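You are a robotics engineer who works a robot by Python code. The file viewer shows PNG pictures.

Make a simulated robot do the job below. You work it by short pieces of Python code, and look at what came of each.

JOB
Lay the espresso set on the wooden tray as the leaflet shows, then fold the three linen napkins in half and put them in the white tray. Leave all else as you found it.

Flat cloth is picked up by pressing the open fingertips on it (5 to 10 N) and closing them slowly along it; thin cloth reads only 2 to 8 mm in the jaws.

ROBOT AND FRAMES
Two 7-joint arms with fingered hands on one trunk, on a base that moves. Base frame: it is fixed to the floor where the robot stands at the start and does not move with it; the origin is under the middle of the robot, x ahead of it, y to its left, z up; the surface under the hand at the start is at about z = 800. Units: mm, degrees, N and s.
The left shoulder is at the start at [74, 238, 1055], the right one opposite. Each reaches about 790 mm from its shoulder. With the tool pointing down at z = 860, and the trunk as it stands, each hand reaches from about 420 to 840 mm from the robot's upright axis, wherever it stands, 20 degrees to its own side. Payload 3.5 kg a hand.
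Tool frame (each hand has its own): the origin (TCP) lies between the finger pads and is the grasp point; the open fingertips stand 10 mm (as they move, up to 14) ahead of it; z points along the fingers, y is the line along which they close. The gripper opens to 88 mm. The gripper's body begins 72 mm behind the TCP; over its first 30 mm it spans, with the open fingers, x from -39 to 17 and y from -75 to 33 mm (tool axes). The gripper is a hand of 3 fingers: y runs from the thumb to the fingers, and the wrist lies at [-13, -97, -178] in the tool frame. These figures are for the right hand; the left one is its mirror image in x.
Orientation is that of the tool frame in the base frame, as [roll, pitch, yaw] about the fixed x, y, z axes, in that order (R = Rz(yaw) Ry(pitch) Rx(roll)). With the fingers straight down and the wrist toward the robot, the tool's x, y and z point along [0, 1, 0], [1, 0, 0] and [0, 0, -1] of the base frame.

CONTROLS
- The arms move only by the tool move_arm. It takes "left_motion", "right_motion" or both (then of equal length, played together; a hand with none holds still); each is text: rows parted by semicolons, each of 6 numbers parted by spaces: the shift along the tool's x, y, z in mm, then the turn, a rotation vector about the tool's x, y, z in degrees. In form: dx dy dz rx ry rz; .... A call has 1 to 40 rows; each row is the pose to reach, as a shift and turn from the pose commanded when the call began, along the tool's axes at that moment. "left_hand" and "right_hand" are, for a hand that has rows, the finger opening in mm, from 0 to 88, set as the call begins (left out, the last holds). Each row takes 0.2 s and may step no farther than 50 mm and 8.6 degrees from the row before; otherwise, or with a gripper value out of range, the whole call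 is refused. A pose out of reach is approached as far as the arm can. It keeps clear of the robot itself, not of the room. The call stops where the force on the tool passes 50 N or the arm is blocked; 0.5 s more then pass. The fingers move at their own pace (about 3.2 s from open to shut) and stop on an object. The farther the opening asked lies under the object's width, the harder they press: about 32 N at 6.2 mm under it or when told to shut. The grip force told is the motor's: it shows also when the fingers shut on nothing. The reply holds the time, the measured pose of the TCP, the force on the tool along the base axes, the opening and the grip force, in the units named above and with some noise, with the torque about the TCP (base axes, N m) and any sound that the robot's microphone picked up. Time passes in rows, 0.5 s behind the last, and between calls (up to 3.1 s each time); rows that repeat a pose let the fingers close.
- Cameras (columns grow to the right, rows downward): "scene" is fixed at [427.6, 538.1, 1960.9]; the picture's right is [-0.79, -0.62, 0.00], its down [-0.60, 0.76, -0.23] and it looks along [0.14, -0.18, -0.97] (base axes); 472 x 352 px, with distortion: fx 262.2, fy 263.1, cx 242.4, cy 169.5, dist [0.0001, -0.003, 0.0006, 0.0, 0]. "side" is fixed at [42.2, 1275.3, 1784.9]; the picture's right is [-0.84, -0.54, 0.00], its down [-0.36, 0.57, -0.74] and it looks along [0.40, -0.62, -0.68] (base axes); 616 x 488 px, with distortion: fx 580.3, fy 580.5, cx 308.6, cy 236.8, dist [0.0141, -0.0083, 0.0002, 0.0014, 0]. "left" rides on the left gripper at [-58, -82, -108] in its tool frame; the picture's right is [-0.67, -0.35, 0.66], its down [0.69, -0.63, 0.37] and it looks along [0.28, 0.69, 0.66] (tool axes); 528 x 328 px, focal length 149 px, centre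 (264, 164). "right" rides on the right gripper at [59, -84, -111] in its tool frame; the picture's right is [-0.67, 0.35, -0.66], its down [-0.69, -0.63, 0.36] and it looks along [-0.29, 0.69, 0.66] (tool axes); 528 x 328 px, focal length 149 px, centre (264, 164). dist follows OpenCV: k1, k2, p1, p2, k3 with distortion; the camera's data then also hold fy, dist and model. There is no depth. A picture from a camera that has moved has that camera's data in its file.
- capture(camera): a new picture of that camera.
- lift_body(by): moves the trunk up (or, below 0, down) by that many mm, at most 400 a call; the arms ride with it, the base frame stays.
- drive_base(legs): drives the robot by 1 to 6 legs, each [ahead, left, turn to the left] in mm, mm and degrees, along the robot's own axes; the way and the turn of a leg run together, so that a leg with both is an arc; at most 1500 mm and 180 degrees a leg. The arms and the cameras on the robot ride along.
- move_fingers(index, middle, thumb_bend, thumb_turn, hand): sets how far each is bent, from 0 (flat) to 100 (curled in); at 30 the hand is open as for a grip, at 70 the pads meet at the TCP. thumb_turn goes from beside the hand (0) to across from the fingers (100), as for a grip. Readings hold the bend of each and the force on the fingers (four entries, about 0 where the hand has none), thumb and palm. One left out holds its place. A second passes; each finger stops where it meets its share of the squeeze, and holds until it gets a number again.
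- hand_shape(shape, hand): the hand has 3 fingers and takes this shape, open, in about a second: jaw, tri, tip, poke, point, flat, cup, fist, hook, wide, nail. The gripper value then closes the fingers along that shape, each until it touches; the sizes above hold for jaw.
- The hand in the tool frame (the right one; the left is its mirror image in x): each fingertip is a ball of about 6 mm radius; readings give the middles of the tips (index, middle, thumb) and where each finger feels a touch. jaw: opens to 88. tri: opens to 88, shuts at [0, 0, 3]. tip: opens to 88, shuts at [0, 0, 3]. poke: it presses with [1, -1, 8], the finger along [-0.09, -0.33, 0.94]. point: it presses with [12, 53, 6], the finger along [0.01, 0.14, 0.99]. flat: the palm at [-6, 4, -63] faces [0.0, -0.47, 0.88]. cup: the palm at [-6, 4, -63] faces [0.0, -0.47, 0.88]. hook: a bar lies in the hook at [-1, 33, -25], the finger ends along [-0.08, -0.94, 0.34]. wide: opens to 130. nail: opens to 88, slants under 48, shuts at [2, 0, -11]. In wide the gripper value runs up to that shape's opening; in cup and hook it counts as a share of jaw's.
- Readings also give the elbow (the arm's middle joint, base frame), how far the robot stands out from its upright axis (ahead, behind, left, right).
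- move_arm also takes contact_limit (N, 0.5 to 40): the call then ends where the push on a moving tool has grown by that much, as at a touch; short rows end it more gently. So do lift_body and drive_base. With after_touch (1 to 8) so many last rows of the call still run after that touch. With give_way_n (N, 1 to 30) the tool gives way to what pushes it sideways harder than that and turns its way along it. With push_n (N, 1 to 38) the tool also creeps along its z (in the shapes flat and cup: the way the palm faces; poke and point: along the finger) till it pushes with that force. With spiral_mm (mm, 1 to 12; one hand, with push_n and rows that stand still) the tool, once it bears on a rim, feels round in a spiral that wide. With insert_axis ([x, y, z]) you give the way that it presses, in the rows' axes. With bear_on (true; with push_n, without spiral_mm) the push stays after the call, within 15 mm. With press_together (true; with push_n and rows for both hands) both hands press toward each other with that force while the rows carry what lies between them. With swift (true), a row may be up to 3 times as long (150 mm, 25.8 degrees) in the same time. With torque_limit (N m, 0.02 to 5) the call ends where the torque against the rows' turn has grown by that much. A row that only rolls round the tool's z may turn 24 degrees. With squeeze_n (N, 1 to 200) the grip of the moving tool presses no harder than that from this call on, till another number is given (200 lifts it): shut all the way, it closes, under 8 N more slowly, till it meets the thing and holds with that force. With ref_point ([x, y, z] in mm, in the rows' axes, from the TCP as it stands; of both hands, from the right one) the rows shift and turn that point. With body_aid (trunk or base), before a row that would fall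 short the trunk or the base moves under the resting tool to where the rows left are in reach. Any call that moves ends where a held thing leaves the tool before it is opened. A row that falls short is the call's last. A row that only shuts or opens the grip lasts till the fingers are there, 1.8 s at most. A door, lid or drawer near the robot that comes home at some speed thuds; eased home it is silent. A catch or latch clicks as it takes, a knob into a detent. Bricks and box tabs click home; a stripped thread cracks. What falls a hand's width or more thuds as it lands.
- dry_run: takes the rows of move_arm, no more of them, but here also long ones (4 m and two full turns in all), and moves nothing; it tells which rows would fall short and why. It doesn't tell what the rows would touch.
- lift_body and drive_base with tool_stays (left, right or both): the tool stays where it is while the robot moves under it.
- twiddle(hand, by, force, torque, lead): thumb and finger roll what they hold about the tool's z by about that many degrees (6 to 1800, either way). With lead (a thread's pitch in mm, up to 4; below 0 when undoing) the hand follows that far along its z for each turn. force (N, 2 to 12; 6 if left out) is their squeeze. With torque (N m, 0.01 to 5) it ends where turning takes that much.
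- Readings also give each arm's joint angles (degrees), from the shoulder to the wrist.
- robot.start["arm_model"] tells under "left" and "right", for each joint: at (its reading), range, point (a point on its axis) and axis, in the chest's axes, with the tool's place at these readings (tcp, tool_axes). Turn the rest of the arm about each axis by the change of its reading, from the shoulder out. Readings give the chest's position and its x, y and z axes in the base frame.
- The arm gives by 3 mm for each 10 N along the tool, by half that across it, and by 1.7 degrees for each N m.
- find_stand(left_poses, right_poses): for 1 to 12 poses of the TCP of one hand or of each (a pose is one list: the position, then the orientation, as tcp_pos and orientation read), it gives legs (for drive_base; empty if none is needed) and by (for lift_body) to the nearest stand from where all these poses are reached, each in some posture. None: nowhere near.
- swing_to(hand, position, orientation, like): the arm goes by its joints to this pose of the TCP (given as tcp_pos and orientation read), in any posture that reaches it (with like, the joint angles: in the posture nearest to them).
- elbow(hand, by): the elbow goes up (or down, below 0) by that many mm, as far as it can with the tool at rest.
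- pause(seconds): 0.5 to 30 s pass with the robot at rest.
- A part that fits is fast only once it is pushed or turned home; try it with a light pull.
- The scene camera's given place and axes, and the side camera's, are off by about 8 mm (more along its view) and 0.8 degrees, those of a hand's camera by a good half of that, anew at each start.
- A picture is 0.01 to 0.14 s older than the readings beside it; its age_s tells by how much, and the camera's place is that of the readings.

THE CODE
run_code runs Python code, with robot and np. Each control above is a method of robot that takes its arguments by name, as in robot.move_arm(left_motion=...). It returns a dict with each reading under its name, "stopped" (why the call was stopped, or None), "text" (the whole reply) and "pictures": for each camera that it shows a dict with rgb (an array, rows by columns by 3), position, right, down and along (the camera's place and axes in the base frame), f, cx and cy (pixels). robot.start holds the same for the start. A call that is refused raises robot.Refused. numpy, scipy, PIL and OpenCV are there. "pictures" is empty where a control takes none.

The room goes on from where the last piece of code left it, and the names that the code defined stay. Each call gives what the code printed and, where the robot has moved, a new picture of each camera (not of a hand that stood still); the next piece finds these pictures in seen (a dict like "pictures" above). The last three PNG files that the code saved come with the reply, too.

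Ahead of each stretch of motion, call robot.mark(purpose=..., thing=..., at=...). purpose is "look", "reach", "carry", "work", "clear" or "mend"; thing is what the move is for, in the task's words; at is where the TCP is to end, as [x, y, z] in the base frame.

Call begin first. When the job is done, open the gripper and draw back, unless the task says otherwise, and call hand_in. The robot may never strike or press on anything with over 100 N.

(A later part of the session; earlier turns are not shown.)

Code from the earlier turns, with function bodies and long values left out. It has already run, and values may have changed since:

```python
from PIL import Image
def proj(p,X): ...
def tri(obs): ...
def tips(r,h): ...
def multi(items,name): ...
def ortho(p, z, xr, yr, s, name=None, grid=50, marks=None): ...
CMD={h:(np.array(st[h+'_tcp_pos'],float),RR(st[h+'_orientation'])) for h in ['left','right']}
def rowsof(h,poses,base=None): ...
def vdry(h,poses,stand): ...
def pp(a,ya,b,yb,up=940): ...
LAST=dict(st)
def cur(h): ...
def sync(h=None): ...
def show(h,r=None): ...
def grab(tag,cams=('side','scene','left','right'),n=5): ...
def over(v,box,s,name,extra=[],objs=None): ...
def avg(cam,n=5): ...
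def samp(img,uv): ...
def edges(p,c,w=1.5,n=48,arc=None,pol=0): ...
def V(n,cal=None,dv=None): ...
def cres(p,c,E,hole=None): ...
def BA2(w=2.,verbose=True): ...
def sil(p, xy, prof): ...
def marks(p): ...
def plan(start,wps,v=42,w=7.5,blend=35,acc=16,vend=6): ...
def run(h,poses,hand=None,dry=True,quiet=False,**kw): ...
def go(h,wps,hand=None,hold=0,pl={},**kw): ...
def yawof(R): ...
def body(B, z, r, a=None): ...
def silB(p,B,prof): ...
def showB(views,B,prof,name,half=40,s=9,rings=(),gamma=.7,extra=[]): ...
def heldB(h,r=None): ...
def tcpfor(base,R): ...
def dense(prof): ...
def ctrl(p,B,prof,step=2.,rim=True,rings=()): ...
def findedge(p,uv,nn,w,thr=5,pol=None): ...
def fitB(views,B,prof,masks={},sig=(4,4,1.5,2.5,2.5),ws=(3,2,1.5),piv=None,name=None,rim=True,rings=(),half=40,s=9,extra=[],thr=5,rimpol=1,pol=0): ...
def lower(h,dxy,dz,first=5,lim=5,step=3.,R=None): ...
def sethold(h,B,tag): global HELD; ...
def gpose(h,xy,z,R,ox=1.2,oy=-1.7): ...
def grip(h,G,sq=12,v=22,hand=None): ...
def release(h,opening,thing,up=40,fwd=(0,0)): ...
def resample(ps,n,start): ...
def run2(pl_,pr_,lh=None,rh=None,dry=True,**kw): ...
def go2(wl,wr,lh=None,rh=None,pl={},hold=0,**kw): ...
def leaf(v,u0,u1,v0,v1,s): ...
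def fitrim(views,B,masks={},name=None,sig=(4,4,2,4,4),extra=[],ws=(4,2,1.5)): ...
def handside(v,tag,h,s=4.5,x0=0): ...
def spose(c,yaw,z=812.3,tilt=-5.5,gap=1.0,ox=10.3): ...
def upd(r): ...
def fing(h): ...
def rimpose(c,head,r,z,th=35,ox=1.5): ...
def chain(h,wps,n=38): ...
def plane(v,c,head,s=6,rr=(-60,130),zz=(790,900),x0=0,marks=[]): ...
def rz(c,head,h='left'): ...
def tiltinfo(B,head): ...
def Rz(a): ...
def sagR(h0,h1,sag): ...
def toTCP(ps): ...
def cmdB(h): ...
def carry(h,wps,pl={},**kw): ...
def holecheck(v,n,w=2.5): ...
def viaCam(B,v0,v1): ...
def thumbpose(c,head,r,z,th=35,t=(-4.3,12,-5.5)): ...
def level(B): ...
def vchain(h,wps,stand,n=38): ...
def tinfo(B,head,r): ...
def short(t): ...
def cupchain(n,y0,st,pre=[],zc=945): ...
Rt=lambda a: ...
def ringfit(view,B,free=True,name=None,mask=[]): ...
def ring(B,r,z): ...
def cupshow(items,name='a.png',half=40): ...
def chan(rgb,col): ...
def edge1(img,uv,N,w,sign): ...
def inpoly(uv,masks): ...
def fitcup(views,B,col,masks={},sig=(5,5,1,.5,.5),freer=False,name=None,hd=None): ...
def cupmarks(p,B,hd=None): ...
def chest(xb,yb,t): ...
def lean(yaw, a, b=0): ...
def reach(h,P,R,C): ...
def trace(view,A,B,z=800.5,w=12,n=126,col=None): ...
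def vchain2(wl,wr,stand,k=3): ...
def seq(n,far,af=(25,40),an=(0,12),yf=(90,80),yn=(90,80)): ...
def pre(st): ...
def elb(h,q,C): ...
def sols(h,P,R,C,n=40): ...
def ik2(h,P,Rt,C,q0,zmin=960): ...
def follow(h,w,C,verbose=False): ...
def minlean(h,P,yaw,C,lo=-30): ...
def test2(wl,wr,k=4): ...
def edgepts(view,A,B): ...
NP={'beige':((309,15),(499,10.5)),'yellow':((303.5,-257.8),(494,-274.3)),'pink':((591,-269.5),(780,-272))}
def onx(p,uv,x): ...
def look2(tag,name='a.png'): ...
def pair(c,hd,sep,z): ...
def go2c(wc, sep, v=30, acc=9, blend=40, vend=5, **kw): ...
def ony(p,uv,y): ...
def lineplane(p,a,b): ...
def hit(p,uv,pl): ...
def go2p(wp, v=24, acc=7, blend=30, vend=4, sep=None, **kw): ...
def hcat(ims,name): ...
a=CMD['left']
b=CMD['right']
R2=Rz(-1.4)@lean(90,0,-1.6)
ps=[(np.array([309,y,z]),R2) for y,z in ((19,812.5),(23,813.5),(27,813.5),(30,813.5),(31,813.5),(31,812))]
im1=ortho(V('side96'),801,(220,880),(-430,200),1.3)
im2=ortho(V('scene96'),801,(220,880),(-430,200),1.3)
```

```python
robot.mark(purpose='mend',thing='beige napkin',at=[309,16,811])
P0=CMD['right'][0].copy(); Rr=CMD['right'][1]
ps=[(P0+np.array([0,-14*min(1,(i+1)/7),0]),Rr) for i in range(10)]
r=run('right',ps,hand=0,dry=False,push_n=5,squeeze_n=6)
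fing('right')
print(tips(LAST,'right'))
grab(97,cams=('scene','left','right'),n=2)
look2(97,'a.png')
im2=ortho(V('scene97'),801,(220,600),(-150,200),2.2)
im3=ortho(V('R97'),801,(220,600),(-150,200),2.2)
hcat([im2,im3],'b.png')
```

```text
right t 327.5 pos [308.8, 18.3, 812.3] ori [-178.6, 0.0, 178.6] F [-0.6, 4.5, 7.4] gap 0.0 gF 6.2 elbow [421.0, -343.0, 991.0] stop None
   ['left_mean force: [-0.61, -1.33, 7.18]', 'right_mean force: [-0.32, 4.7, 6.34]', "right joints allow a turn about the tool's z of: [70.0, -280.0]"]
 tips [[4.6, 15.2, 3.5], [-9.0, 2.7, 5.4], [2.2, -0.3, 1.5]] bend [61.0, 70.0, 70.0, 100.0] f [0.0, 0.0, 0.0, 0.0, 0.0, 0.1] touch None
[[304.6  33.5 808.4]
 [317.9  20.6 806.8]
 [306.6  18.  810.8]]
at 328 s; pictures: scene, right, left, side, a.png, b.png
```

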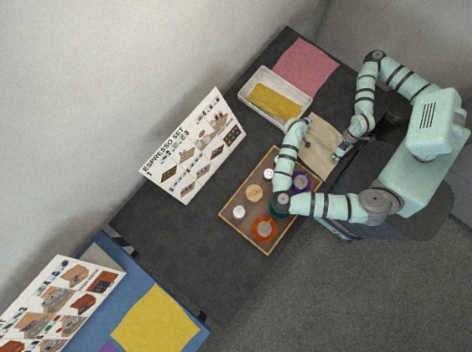

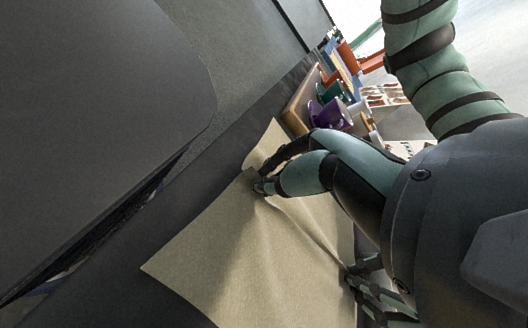

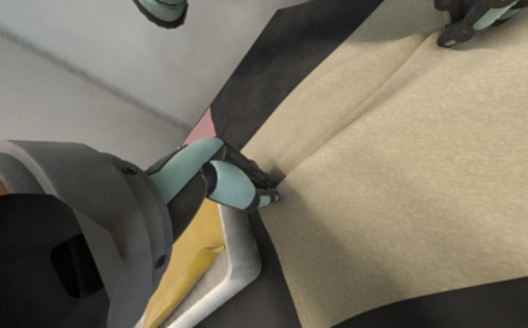

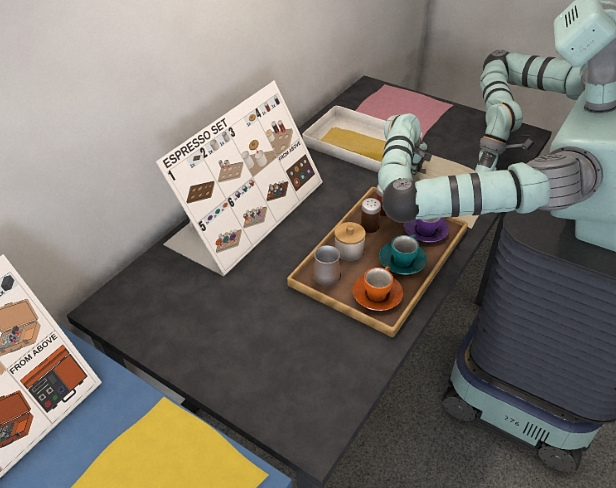

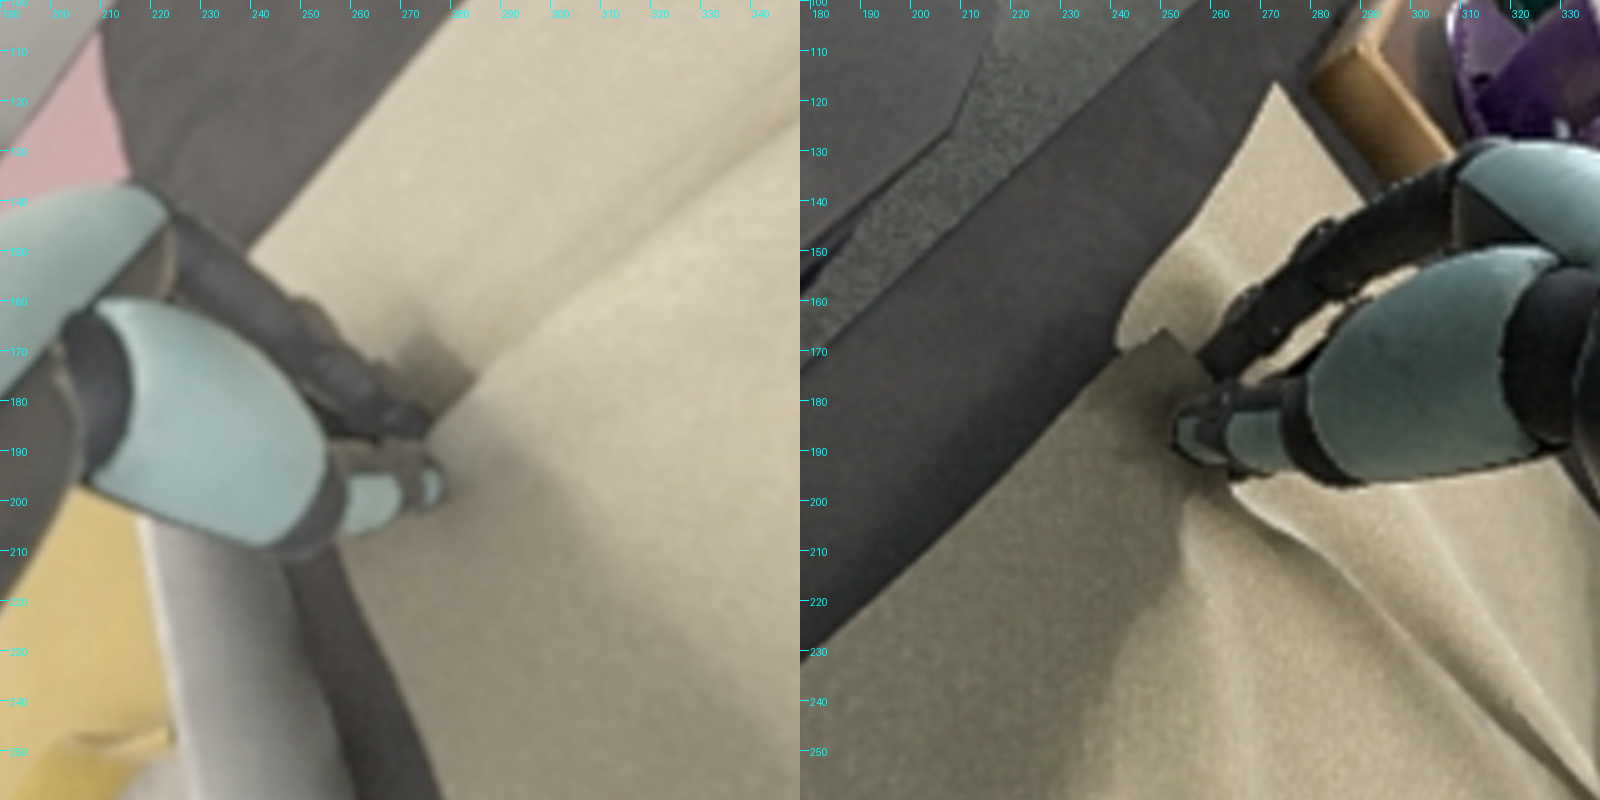

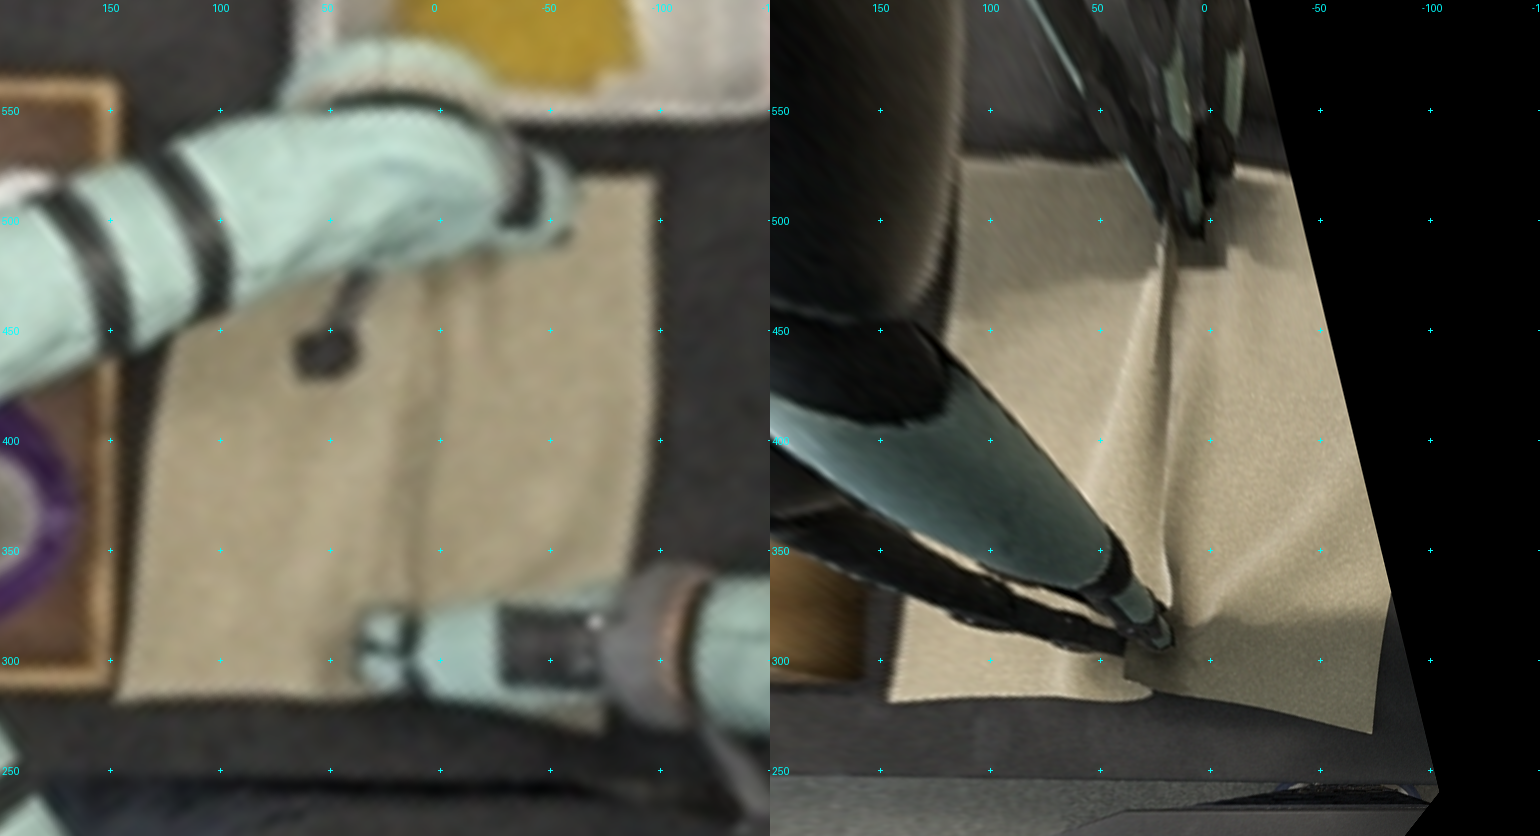

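```python
sync()
robot.mark(purpose='carry',thing='beige napkin',at=[498,12,870])
RL1=lean(-91.4,0); RR1=lean(88.6,0)
r=go2p([((498,11,870),RL1,(310,16,871),RR1)],v=12,acc=4,vend=4)
fing('left'); fing('right')
grab(98,cams=('left','right'),n=1)
look2(98,'a.png')
```

```text
rows 8
left t 329.6 pos [498.5, 11.3, 866.5] ori [-180.0, 0.0, -1.7] F [-0.6, 0.3, -2.7] gap 0.2 gF 6.0 elbow [386.0, 366.0, 1031.0] stop None
right t 329.6 pos [310.8, 14.8, 868.4] ori [-179.8, 0.0, 178.6] F [-0.1, -0.8, -2.6] gap 0.0 gF 6.1 elbow [425.0, -348.0, 1040.0] stop None
 tips [[-4.9, 3.8, 4.5], [10.0, 9.2, 2.9], [-0.5, -7.7, 2.0]] bend [68.0, 68.0, 69.0, 100.0] f [0.1, 0.1, 0.0, 0.0, 0.0, 0.1] touch None
 tips [[4.6, 15.2, 3.5], [-10.0, 0.6, 4.0], [2.2, 2.9, 1.2]] bend [61.0, 71.0, 70.0, 100.0] f [0.1, 0.0, 0.1, 0.1, 0.0, 0.0] touch None
at 330 s; pictures: scene, right, left, side, a.png
```

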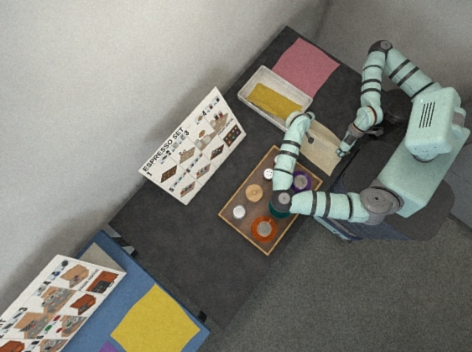

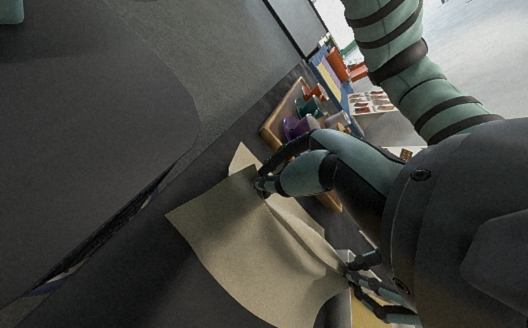

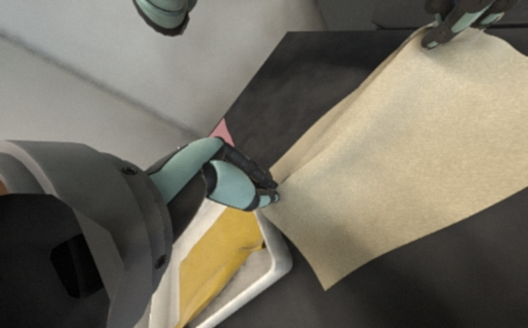

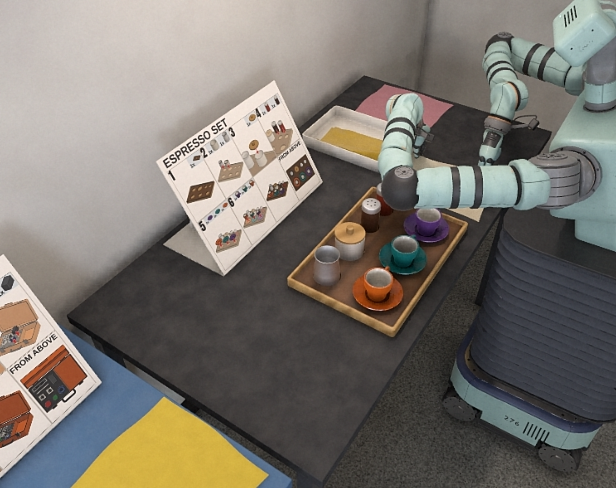

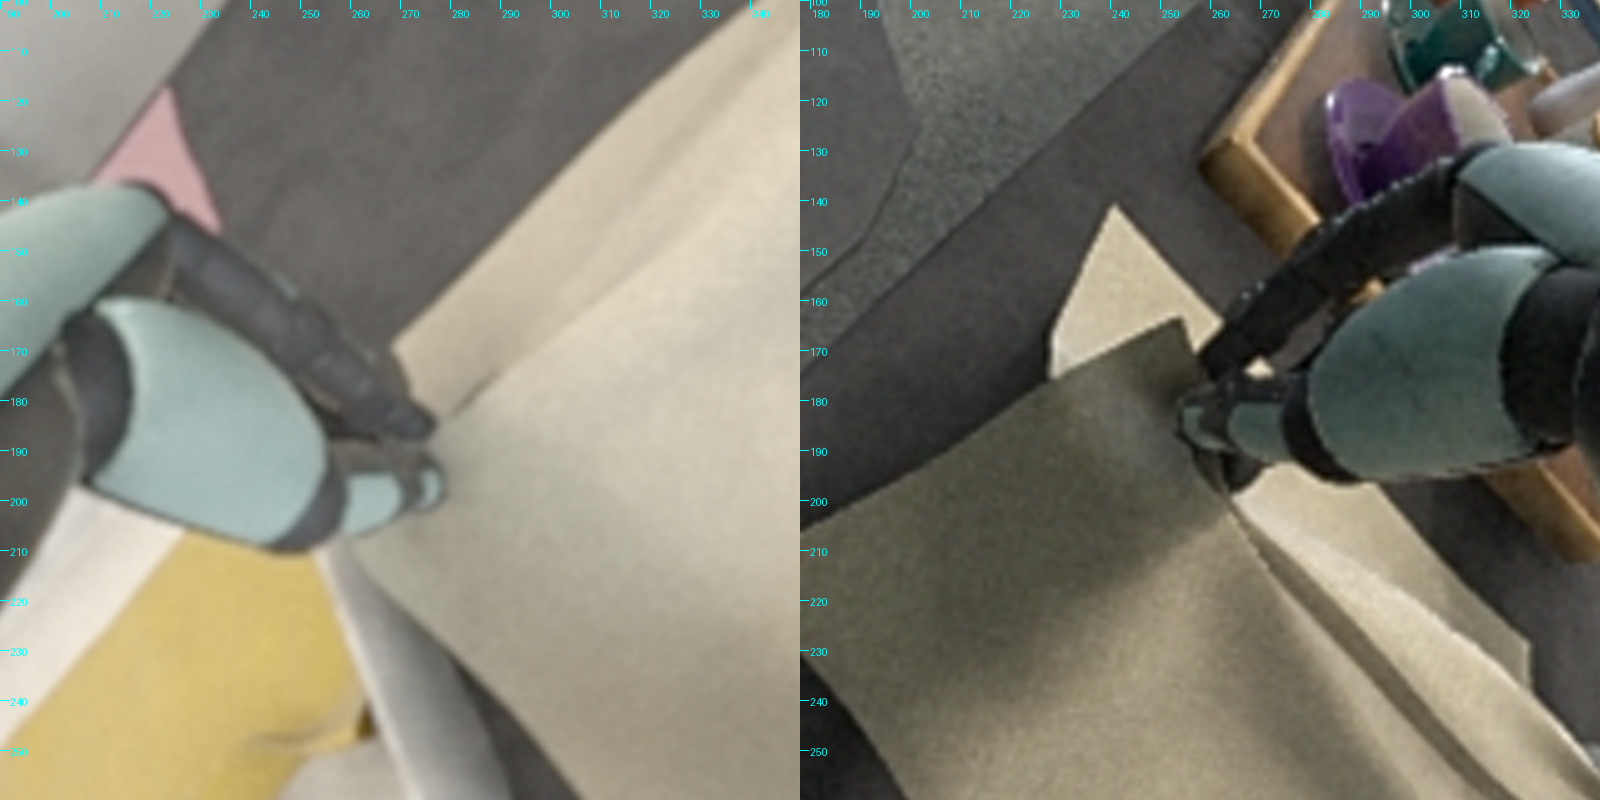

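```python
robot.mark(purpose='carry',thing='beige napkin',at=[790,30,975])
wp=[((500,14,978),lean(-90,2),(313,12,978),lean(88,0)),
    ((645,22,982),lean(-86,12),(458,17,982),lean(88,1)),
    ((790,30,978),lean(-82,26),(603.5,23,978),lean(88,2))]
r=go2p(wp,v=24,acc=6,blend=35,vend=3)
fing('left'); fing('right')
```

```text
rows 22
left t 334.5 pos [793.9, 28.0, 973.8] ori [176.5, -25.7, 8.7] F [-1.7, 0.0, 0.9] gap 0.2 gF 6.2 elbow [434.0, 188.0, 1088.0] stop None
right t 334.5 pos [604.7, 21.2, 973.9] ori [-179.7, 1.5, 178.1] F [0.5, -0.6, -0.9] gap 0.0 gF 6.0 elbow [435.0, -294.0, 1077.0] stop None
 tips [[-4.9, 3.8, 4.5], [8.7, 8.2, 3.7], [-0.5, -7.7, 2.0]] bend [68.0, 68.0, 69.0, 100.0] f [0.0, 0.0, 0.0, 0.0, 0.0, 0.1] touch None
 tips [[5.2, 17.3, 2.9], [-10.0, 0.6, 4.0], [2.2, 2.9, 1.2]] bend [61.0, 71.0, 70.0, 100.0] f [0.0, 0.0, 0.0, 0.1, 0.0, 0.0] touch None
at 335 s; pictures: scene, right, left, side
```

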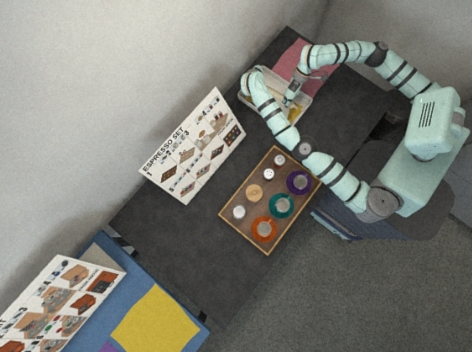

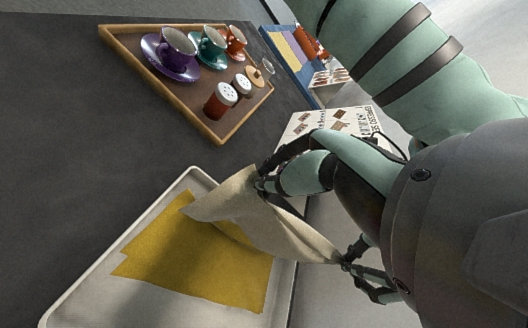

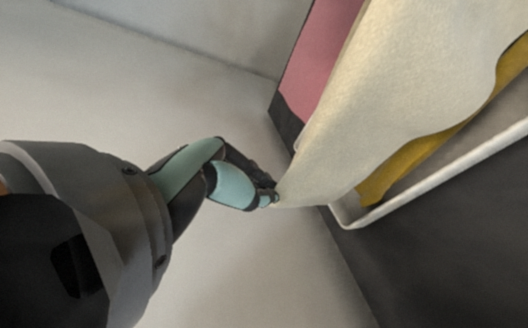

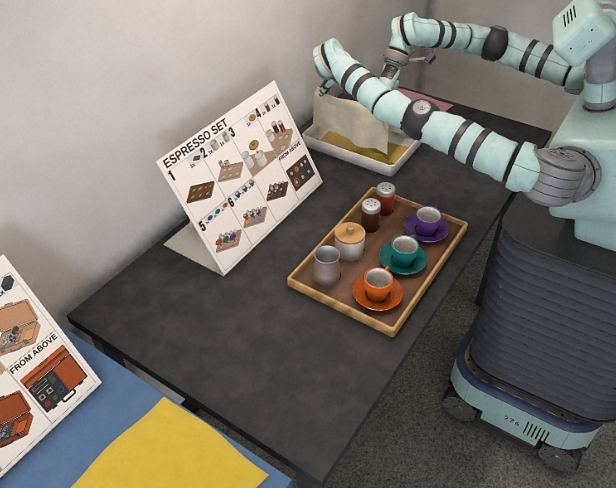

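```python
grab(99,n=2)
multi([(V('side99')['rgb'],(295,70,425,190),7,dict(gamma=.8)),(V('R99')['rgb'],(150,140,370,290),4,dict(gamma=.8))],'a.png')
multi([(V('L99')['rgb'],(250,0,528,240),4,dict(gamma=.9)),(V('scene99')['rgb'],(230,55,330,135),7,dict(gamma=.8))],'b.png')
```

```text
at 335 s; pictures: a.png, b.png
```

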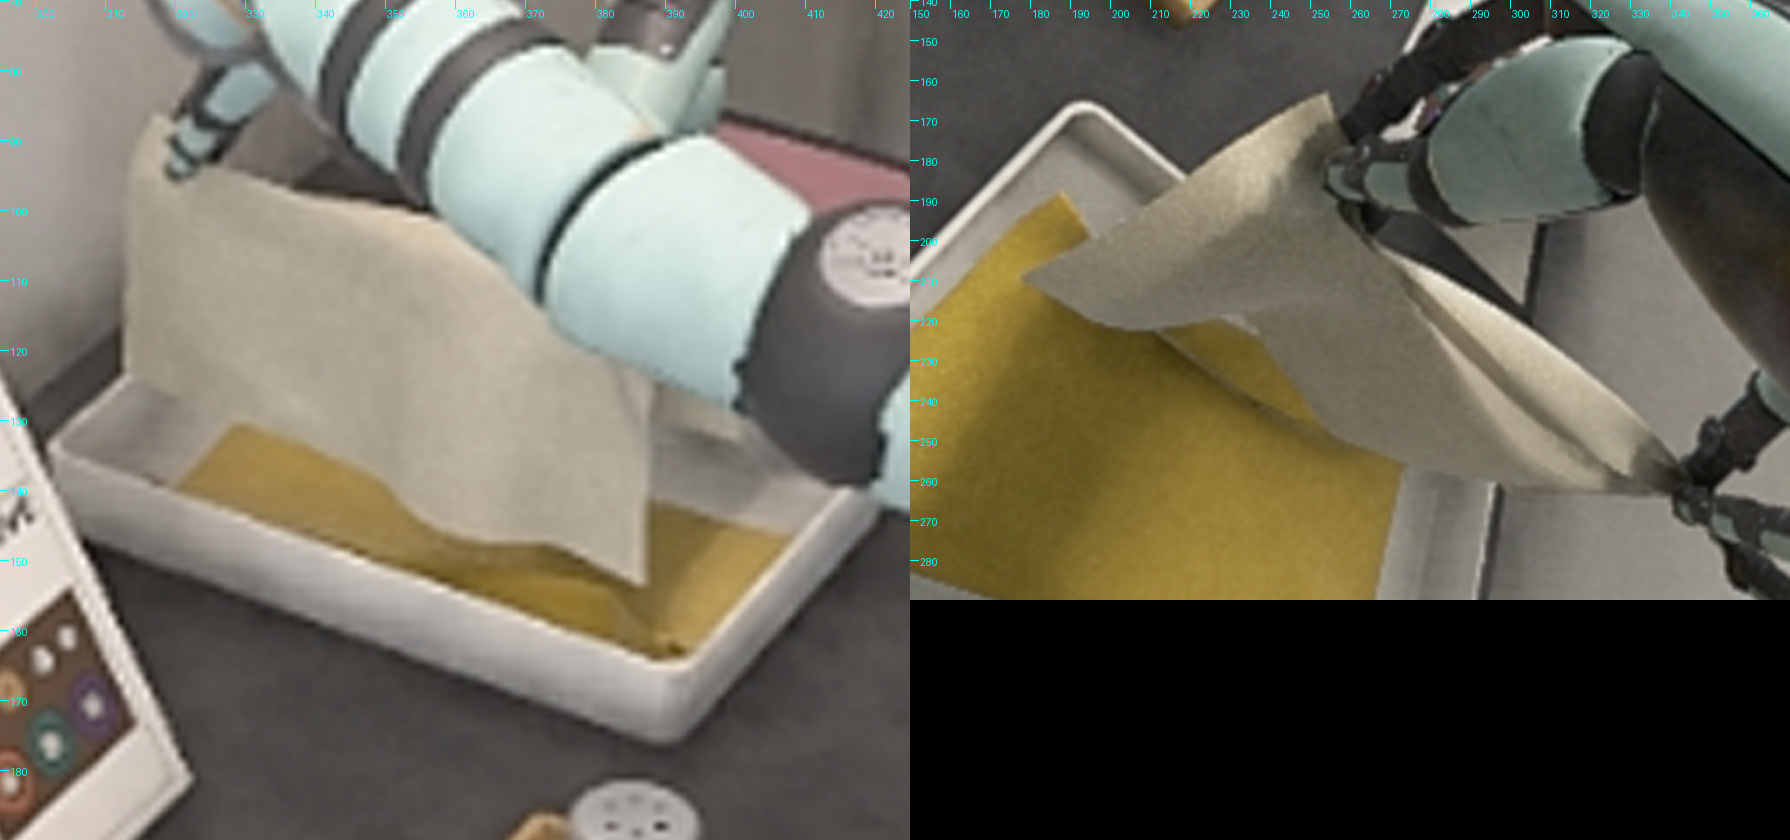

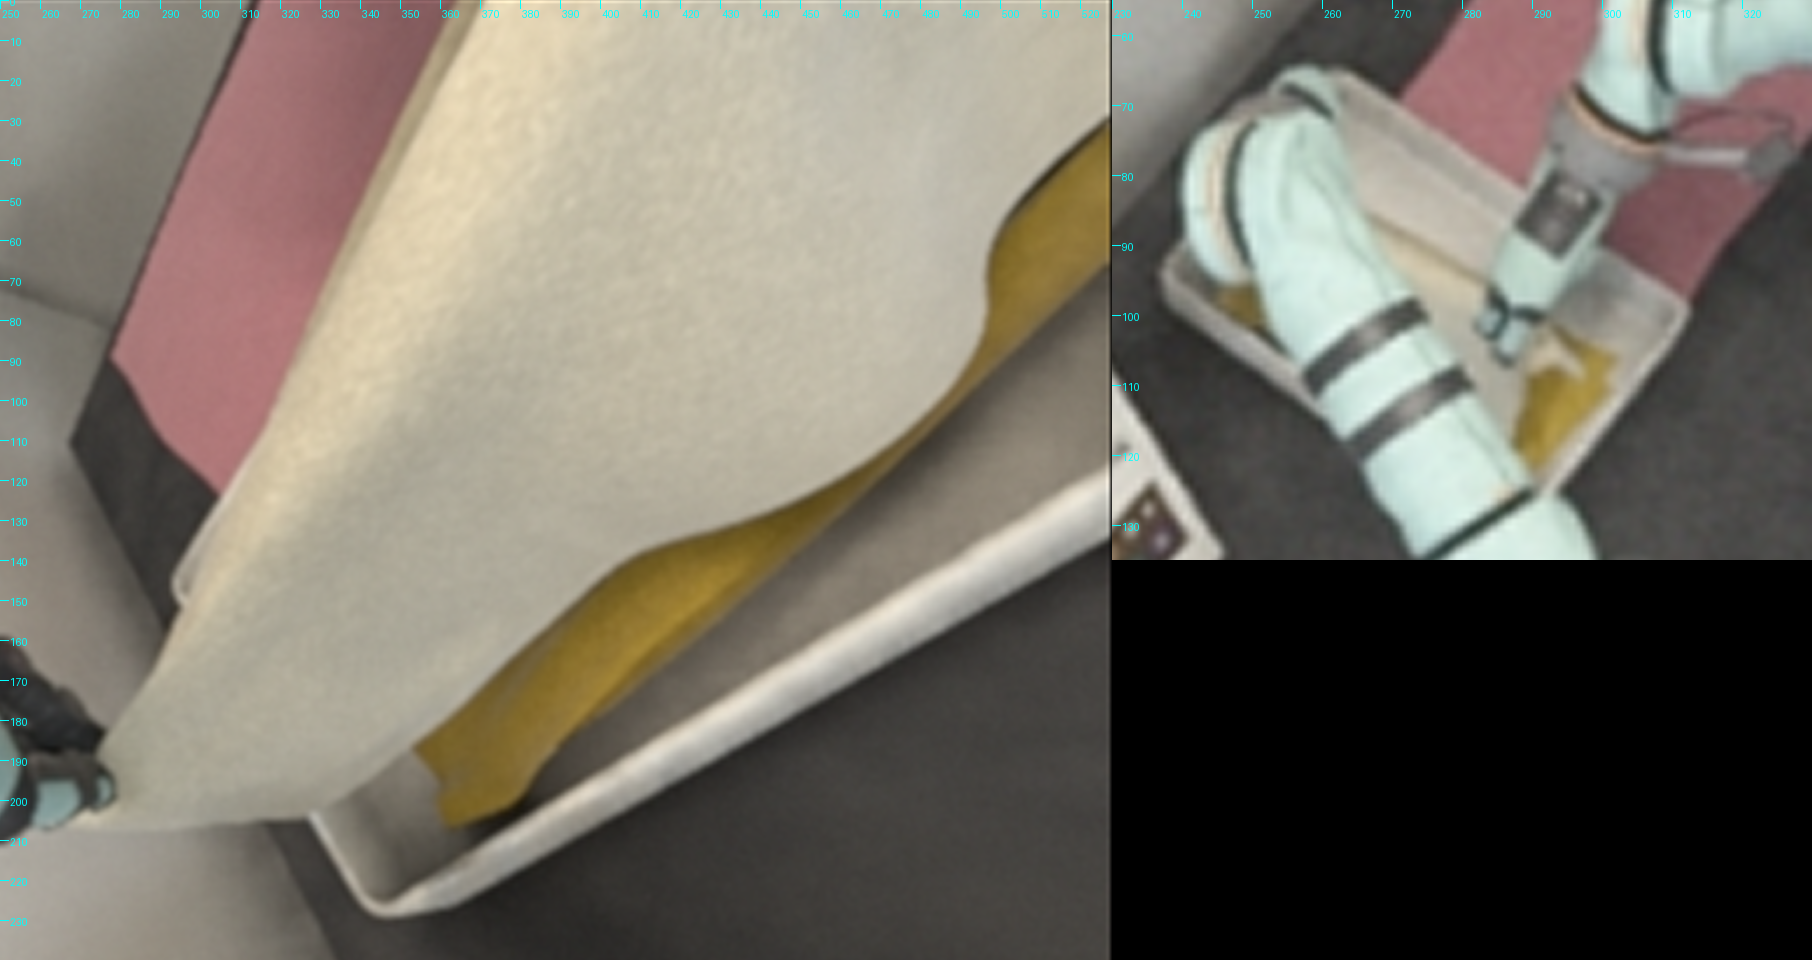

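```python
s,R_,L_,sc=V('side99'),V('R99'),V('L99'),V('scene99')
print('near -y',tri([(R_,(177.5,209.3)),(sc,(297.3,108.5))]))
print('near -y',tri([(R_,(177.5,209.3)),(s,(400,133.5))]))
print('far +y',tri([(L_,(331,204)),(s,(313,123.5))]))
for y in (0,20,40): print('near +y if y=',y,ony(s,(387,154),y), proj(R_,ony(s,(387,154),y)), proj(L_,ony(s,(387,154),y)))
for uv in [(330,129),(345,135),(355,145),(375,147)]:
    print(uv,[np.round(ony(s,uv,y)) for y in (10,30,50)])
print(tips(LAST,'left'),tips(LAST,'right'))
Image.fromarray(np.clip(L_['rgb'],0,255).astype(np.uint8)).resize((1056,656)).save('a.png')
```

```text
near -y (array([566.8, -17.6, 894.9]), [array([1. , 0.6]), array([0.2, 0.2])])
near -y (array([567.4, -16. , 890.2]), [array([1.3, 0.3]), array([0.5, 0.2])])
far +y (array([818. ,  37.9, 866.1]), [array([-1.1,  0.7]), array([0.5, 0.4])])
near +y if y= 0 [594.    0.  821.8] [[187.6 217. ]] [[523.   11.1]]
near +y if y= 20 [585.3  20.  836.9] [[194.7 201.4]] [[584.1 -18.3]]
near +y if y= 40 [576.6  40.  852. ] [[201.9 185.8]] [[689.8 -69.2]]
(330, 129) [array([778.,  10., 847.]), array([766.,  30., 862.]), array([755.,  50., 877.])]
(345, 135) [array([727.,  10., 844.]), array([716.,  30., 859.]), array([705.,  50., 874.])]
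(355, 145) [array([693.,  10., 822.]), array([682.,  30., 838.]), array([672.,  50., 853.])]
(375, 147) [array([629.,  10., 839.]), array([619.,  30., 854.]), array([610.,  50., 869.])]
[[792.   23.6 967.8]
 [804.3  21.1 974.7]
 [793.4  35.6 971.4]] [[600.2  38.6 970.8]
 [614.8  21.4 970.2]
 [602.6  24.2 972.6]]
at 335 s; pictures: a.png
```

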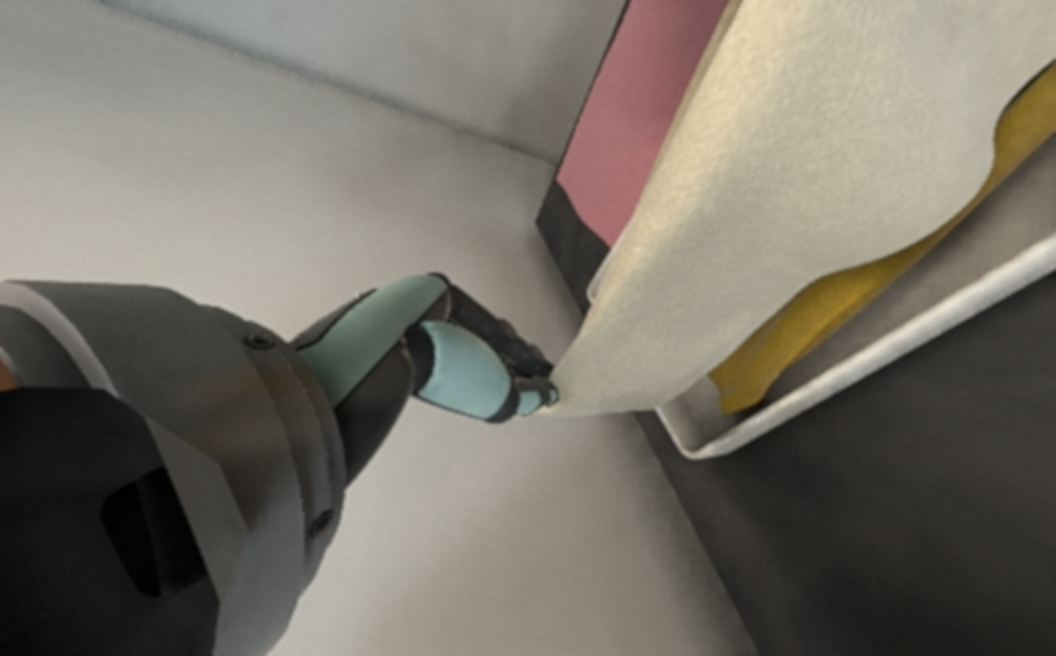

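```python
for y in (0,10,20,30,40,50):
    X=ony(s,(387,154),y); print(y,np.round(X),np.round(proj(sc,X),1),np.round(proj(R_,X),1),np.round(proj(L_,X),1))
for x in (570,575,580,585): print(x,onx(R_,(254,163),x))
grab(100,cams=('side','scene','right'),n=3)
multi([(V('scene100')['rgb'],(270,90,315,135),18,dict(gamma=.8)),(V('R100')['rgb'],(165,150,275,240),8,dict(gamma=.7))],'a.png')
print(NP)
```

```text
0 [594.   0. 822.] [[287.5 115.2]] [[187.6 217. ]] [[523.   11.1]]
10 [590.  10. 829.] [[287.2 116.6]] [[191.2 209.2]] [[549.9  -1.9]]
20 [585.  20. 837.] [[287.  118.1]] [[194.7 201.4]] [[584.1 -18.3]]
30 [581.  30. 844.] [[286.7 119.5]] [[198.3 193.6]] [[628.8 -39.8]]
40 [577.  40. 852.] [[286.5 121. ]] [[201.9 185.8]] [[689.8 -69.2]]
50 [572.  50. 860.] [[286.2 122.6]] [[205.4 178.1]] [[ 778.3 -111.8]]
570 [ 570.     1.  1012.8]
575 [ 575.    13.  1000.3]
580 [580.   24.9 987.7]
585 [585.   36.9 975.2]
{'beige': ((309, 15), (499, 10.5)), 'yellow': ((303.5, -257.8), (494, -274.3)), 'pink': ((591, -269.5), (780, -272))}
at 335 s; pictures: a.png
```

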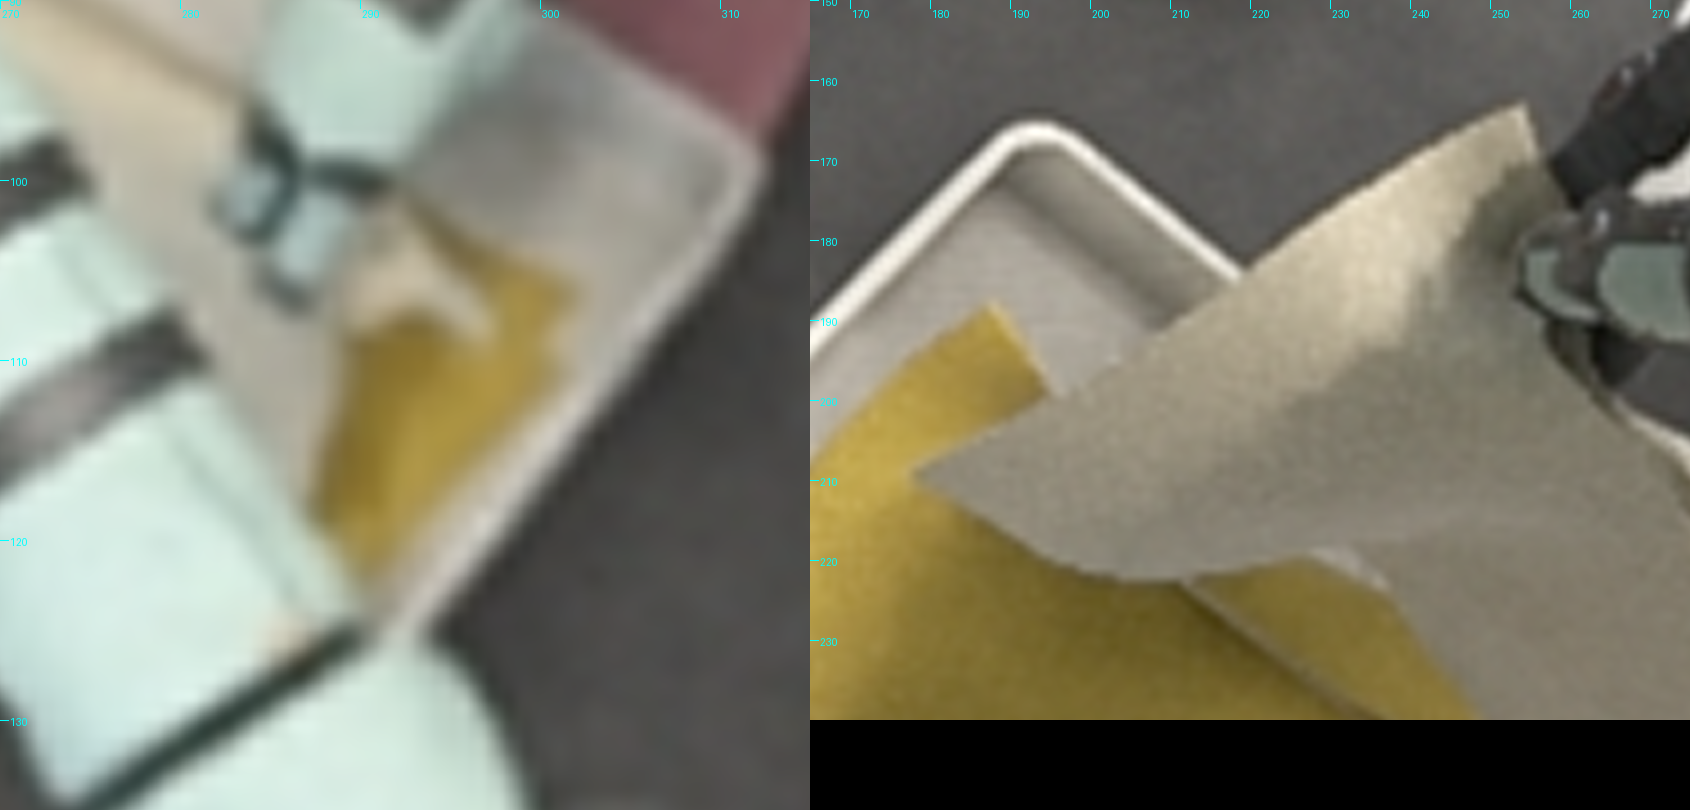

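```python
wl=[((789,-113,972),lean(-76,32)),((789,-113,915),lean(-76,32)),((789,-75,880),lean(-77,31)),((789,-5,826),lean(-80,28))]
wr=[((604.5,-102,972),lean(88,2)),((604.5,-90,918),lean(88,2)),((604.5,-65,882),lean(88,2)),((604.5,-20,826),lean(88,2))]
a=plan(CMD['left'],wl,v=24); b=plan(CMD['right'],wr,v=24); n=max(len(a),len(b))
a=resample(a,n,CMD['left']); b=resample(b,n,CMD['right'])
d=robot.dry_run(left_motion=rowsof('left',a),right_motion=rowsof('right',b)); print(d['text'])
```

```text
left hand would fall short: row 6, 7, 8 (row 6: the arm is stretched; short by 11.0 mm and 1.0 degrees; another posture of the arm reaches the last pose; with body_aid the robot looks for a place from which the rows are in reach)
left fingertips at the last pose, as now bent (base frame): [[788.0, -10.0, 816.0], [800.0, -12.0, 824.0], [789.0, 2.0, 819.0]]
right fingertips at the last pose, as now bent (base frame): [[600.0, -5.0, 819.0], [614.0, -23.0, 819.0], [603.0, -20.0, 822.0]]
at 335 s; pictures: scene, side
```

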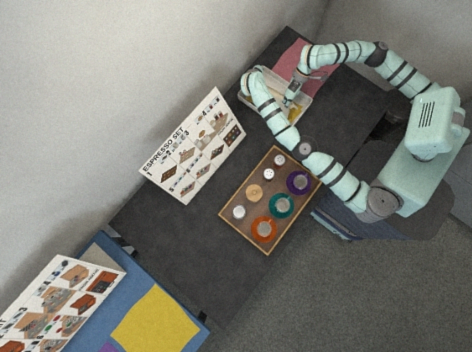

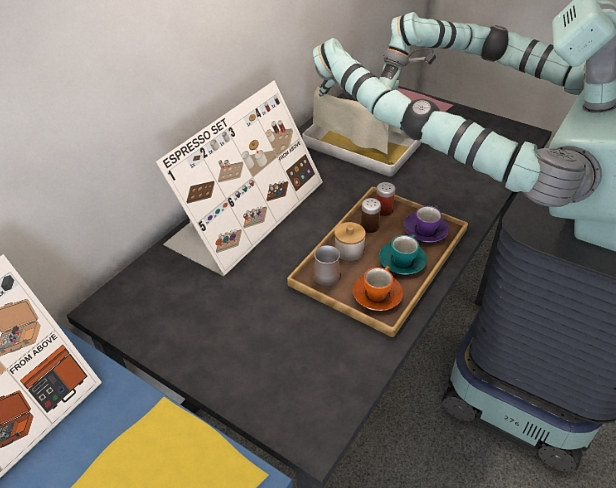

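```python
def dr2(wl,wr,v=24):
    a=plan(CMD['left'],wl,v=v); b=plan(CMD['right'],wr,v=v); n=max(len(a),len(b))
    a=resample(a,n,CMD['left']); b=resample(b,n,CMD['right'])
    d=robot.dry_run(left_motion=rowsof('left',a),right_motion=rowsof('right',b)); return [l[:170] for l in d['text'].split('\n') if 'fingertips' not in l]
for (yw,aa,bb) in [(-76,32,-6),(-76,35,0),(-80,30,-10),(-82,28,-12),(-78,33,-4)]:
    wl=[((787,-111,962),lean(yw,aa,bb)),((787,-111,915),lean(yw,aa,bb)),((787,-75,880),lean(-78,30,bb/2)),((787,-5,826),lean(-80,28))]
    wr=[((602.5,-100,968),lean(88,2)),((602.5,-90,918),lean(88,2)),((602.5,-65,882),lean(88,2)),((602.5,-20,826),lean(88,2))]
    print(yw,aa,bb,dr2(wl,wr))
```

```text
-76 32 -6 ['every row is in reach']
-76 35 0 ['every row is in reach']
-80 30 -10 ['every row is in reach']
-82 28 -12 ['left hand would fall short: row 5, 6, 7, 8, 9 (row 5: the arm is stretched; short by 23.0 mm and 2.0 degrees; another posture of the arm reaches the last pose; with body_']
-78 33 -4 ['every row is in reach']
at 335 s; pictures: scene, side
```

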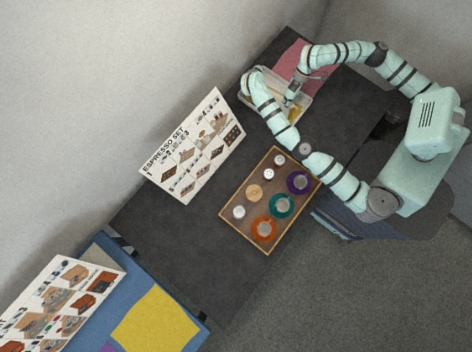

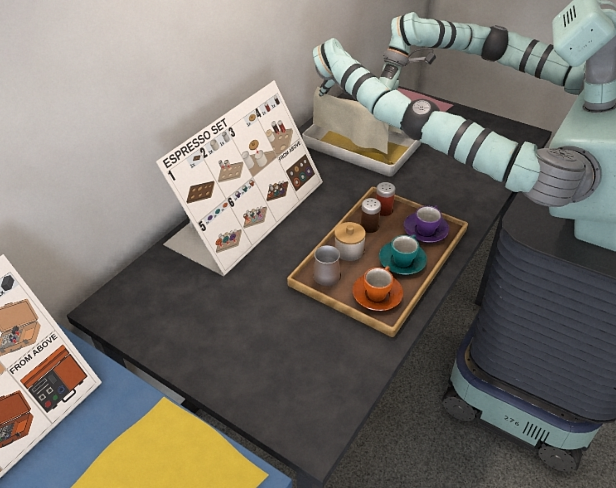

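```python
robot.mark(purpose='carry',thing='beige napkin',at=[787,-106,935])
RLf=lean(-78,33,-4); RRn=lean(88,2)
r=go2p([((787,-104,964),RLf,(602.5,-98,970),RRn),((787,-106,936),RLf,(602.5,-100,942),RRn)],v=18,acc=5,blend=25,vend=2)
fing('left'); fing('right')
grab(101,n=1)
multi([(V('side101')['rgb'],(295,70,425,190),7,dict(gamma=.8)),(V('R101')['rgb'],(150,140,370,290),4,dict(gamma=.8))],'a.png')
multi([(V('L101')['rgb'],(250,0,528,240),4,dict(gamma=.9)),(V('scene101')['rgb'],(230,55,330,135),7,dict(gamma=.8))],'b.png')
```

```text
rows 14
left t 338.9 pos [789.6, -108.8, 931.5] ori [167.9, -30.9, 16.4] F [0.1, 1.0, 1.1] gap 0.2 gF 6.2 elbow [428.0, 134.0, 1051.0] stop None
right t 338.9 pos [602.6, -101.6, 939.0] ori [-179.7, 1.6, 178.0] F [-0.2, 0.4, -0.2] gap 0.0 gF 6.4 elbow [408.0, -395.0, 1045.0] stop None
 tips [[-4.9, 3.8, 4.5], [8.7, 8.2, 3.7], [0.2, -7.7, 1.7]] bend [68.0, 68.0, 69.0, 100.0] f [0.0, 0.1, 0.0, 0.0, 0.1, 0.0] touch None
 tips [[5.2, 17.3, 2.9], [-10.0, 0.6, 4.0], [2.2, 2.9, 1.2]] bend [61.0, 71.0, 70.0, 100.0] f [0.1, 0.0, 0.0, 0.0, 0.0, 0.1] touch None
at 339 s; pictures: scene, right, left, side, a.png, b.png
```

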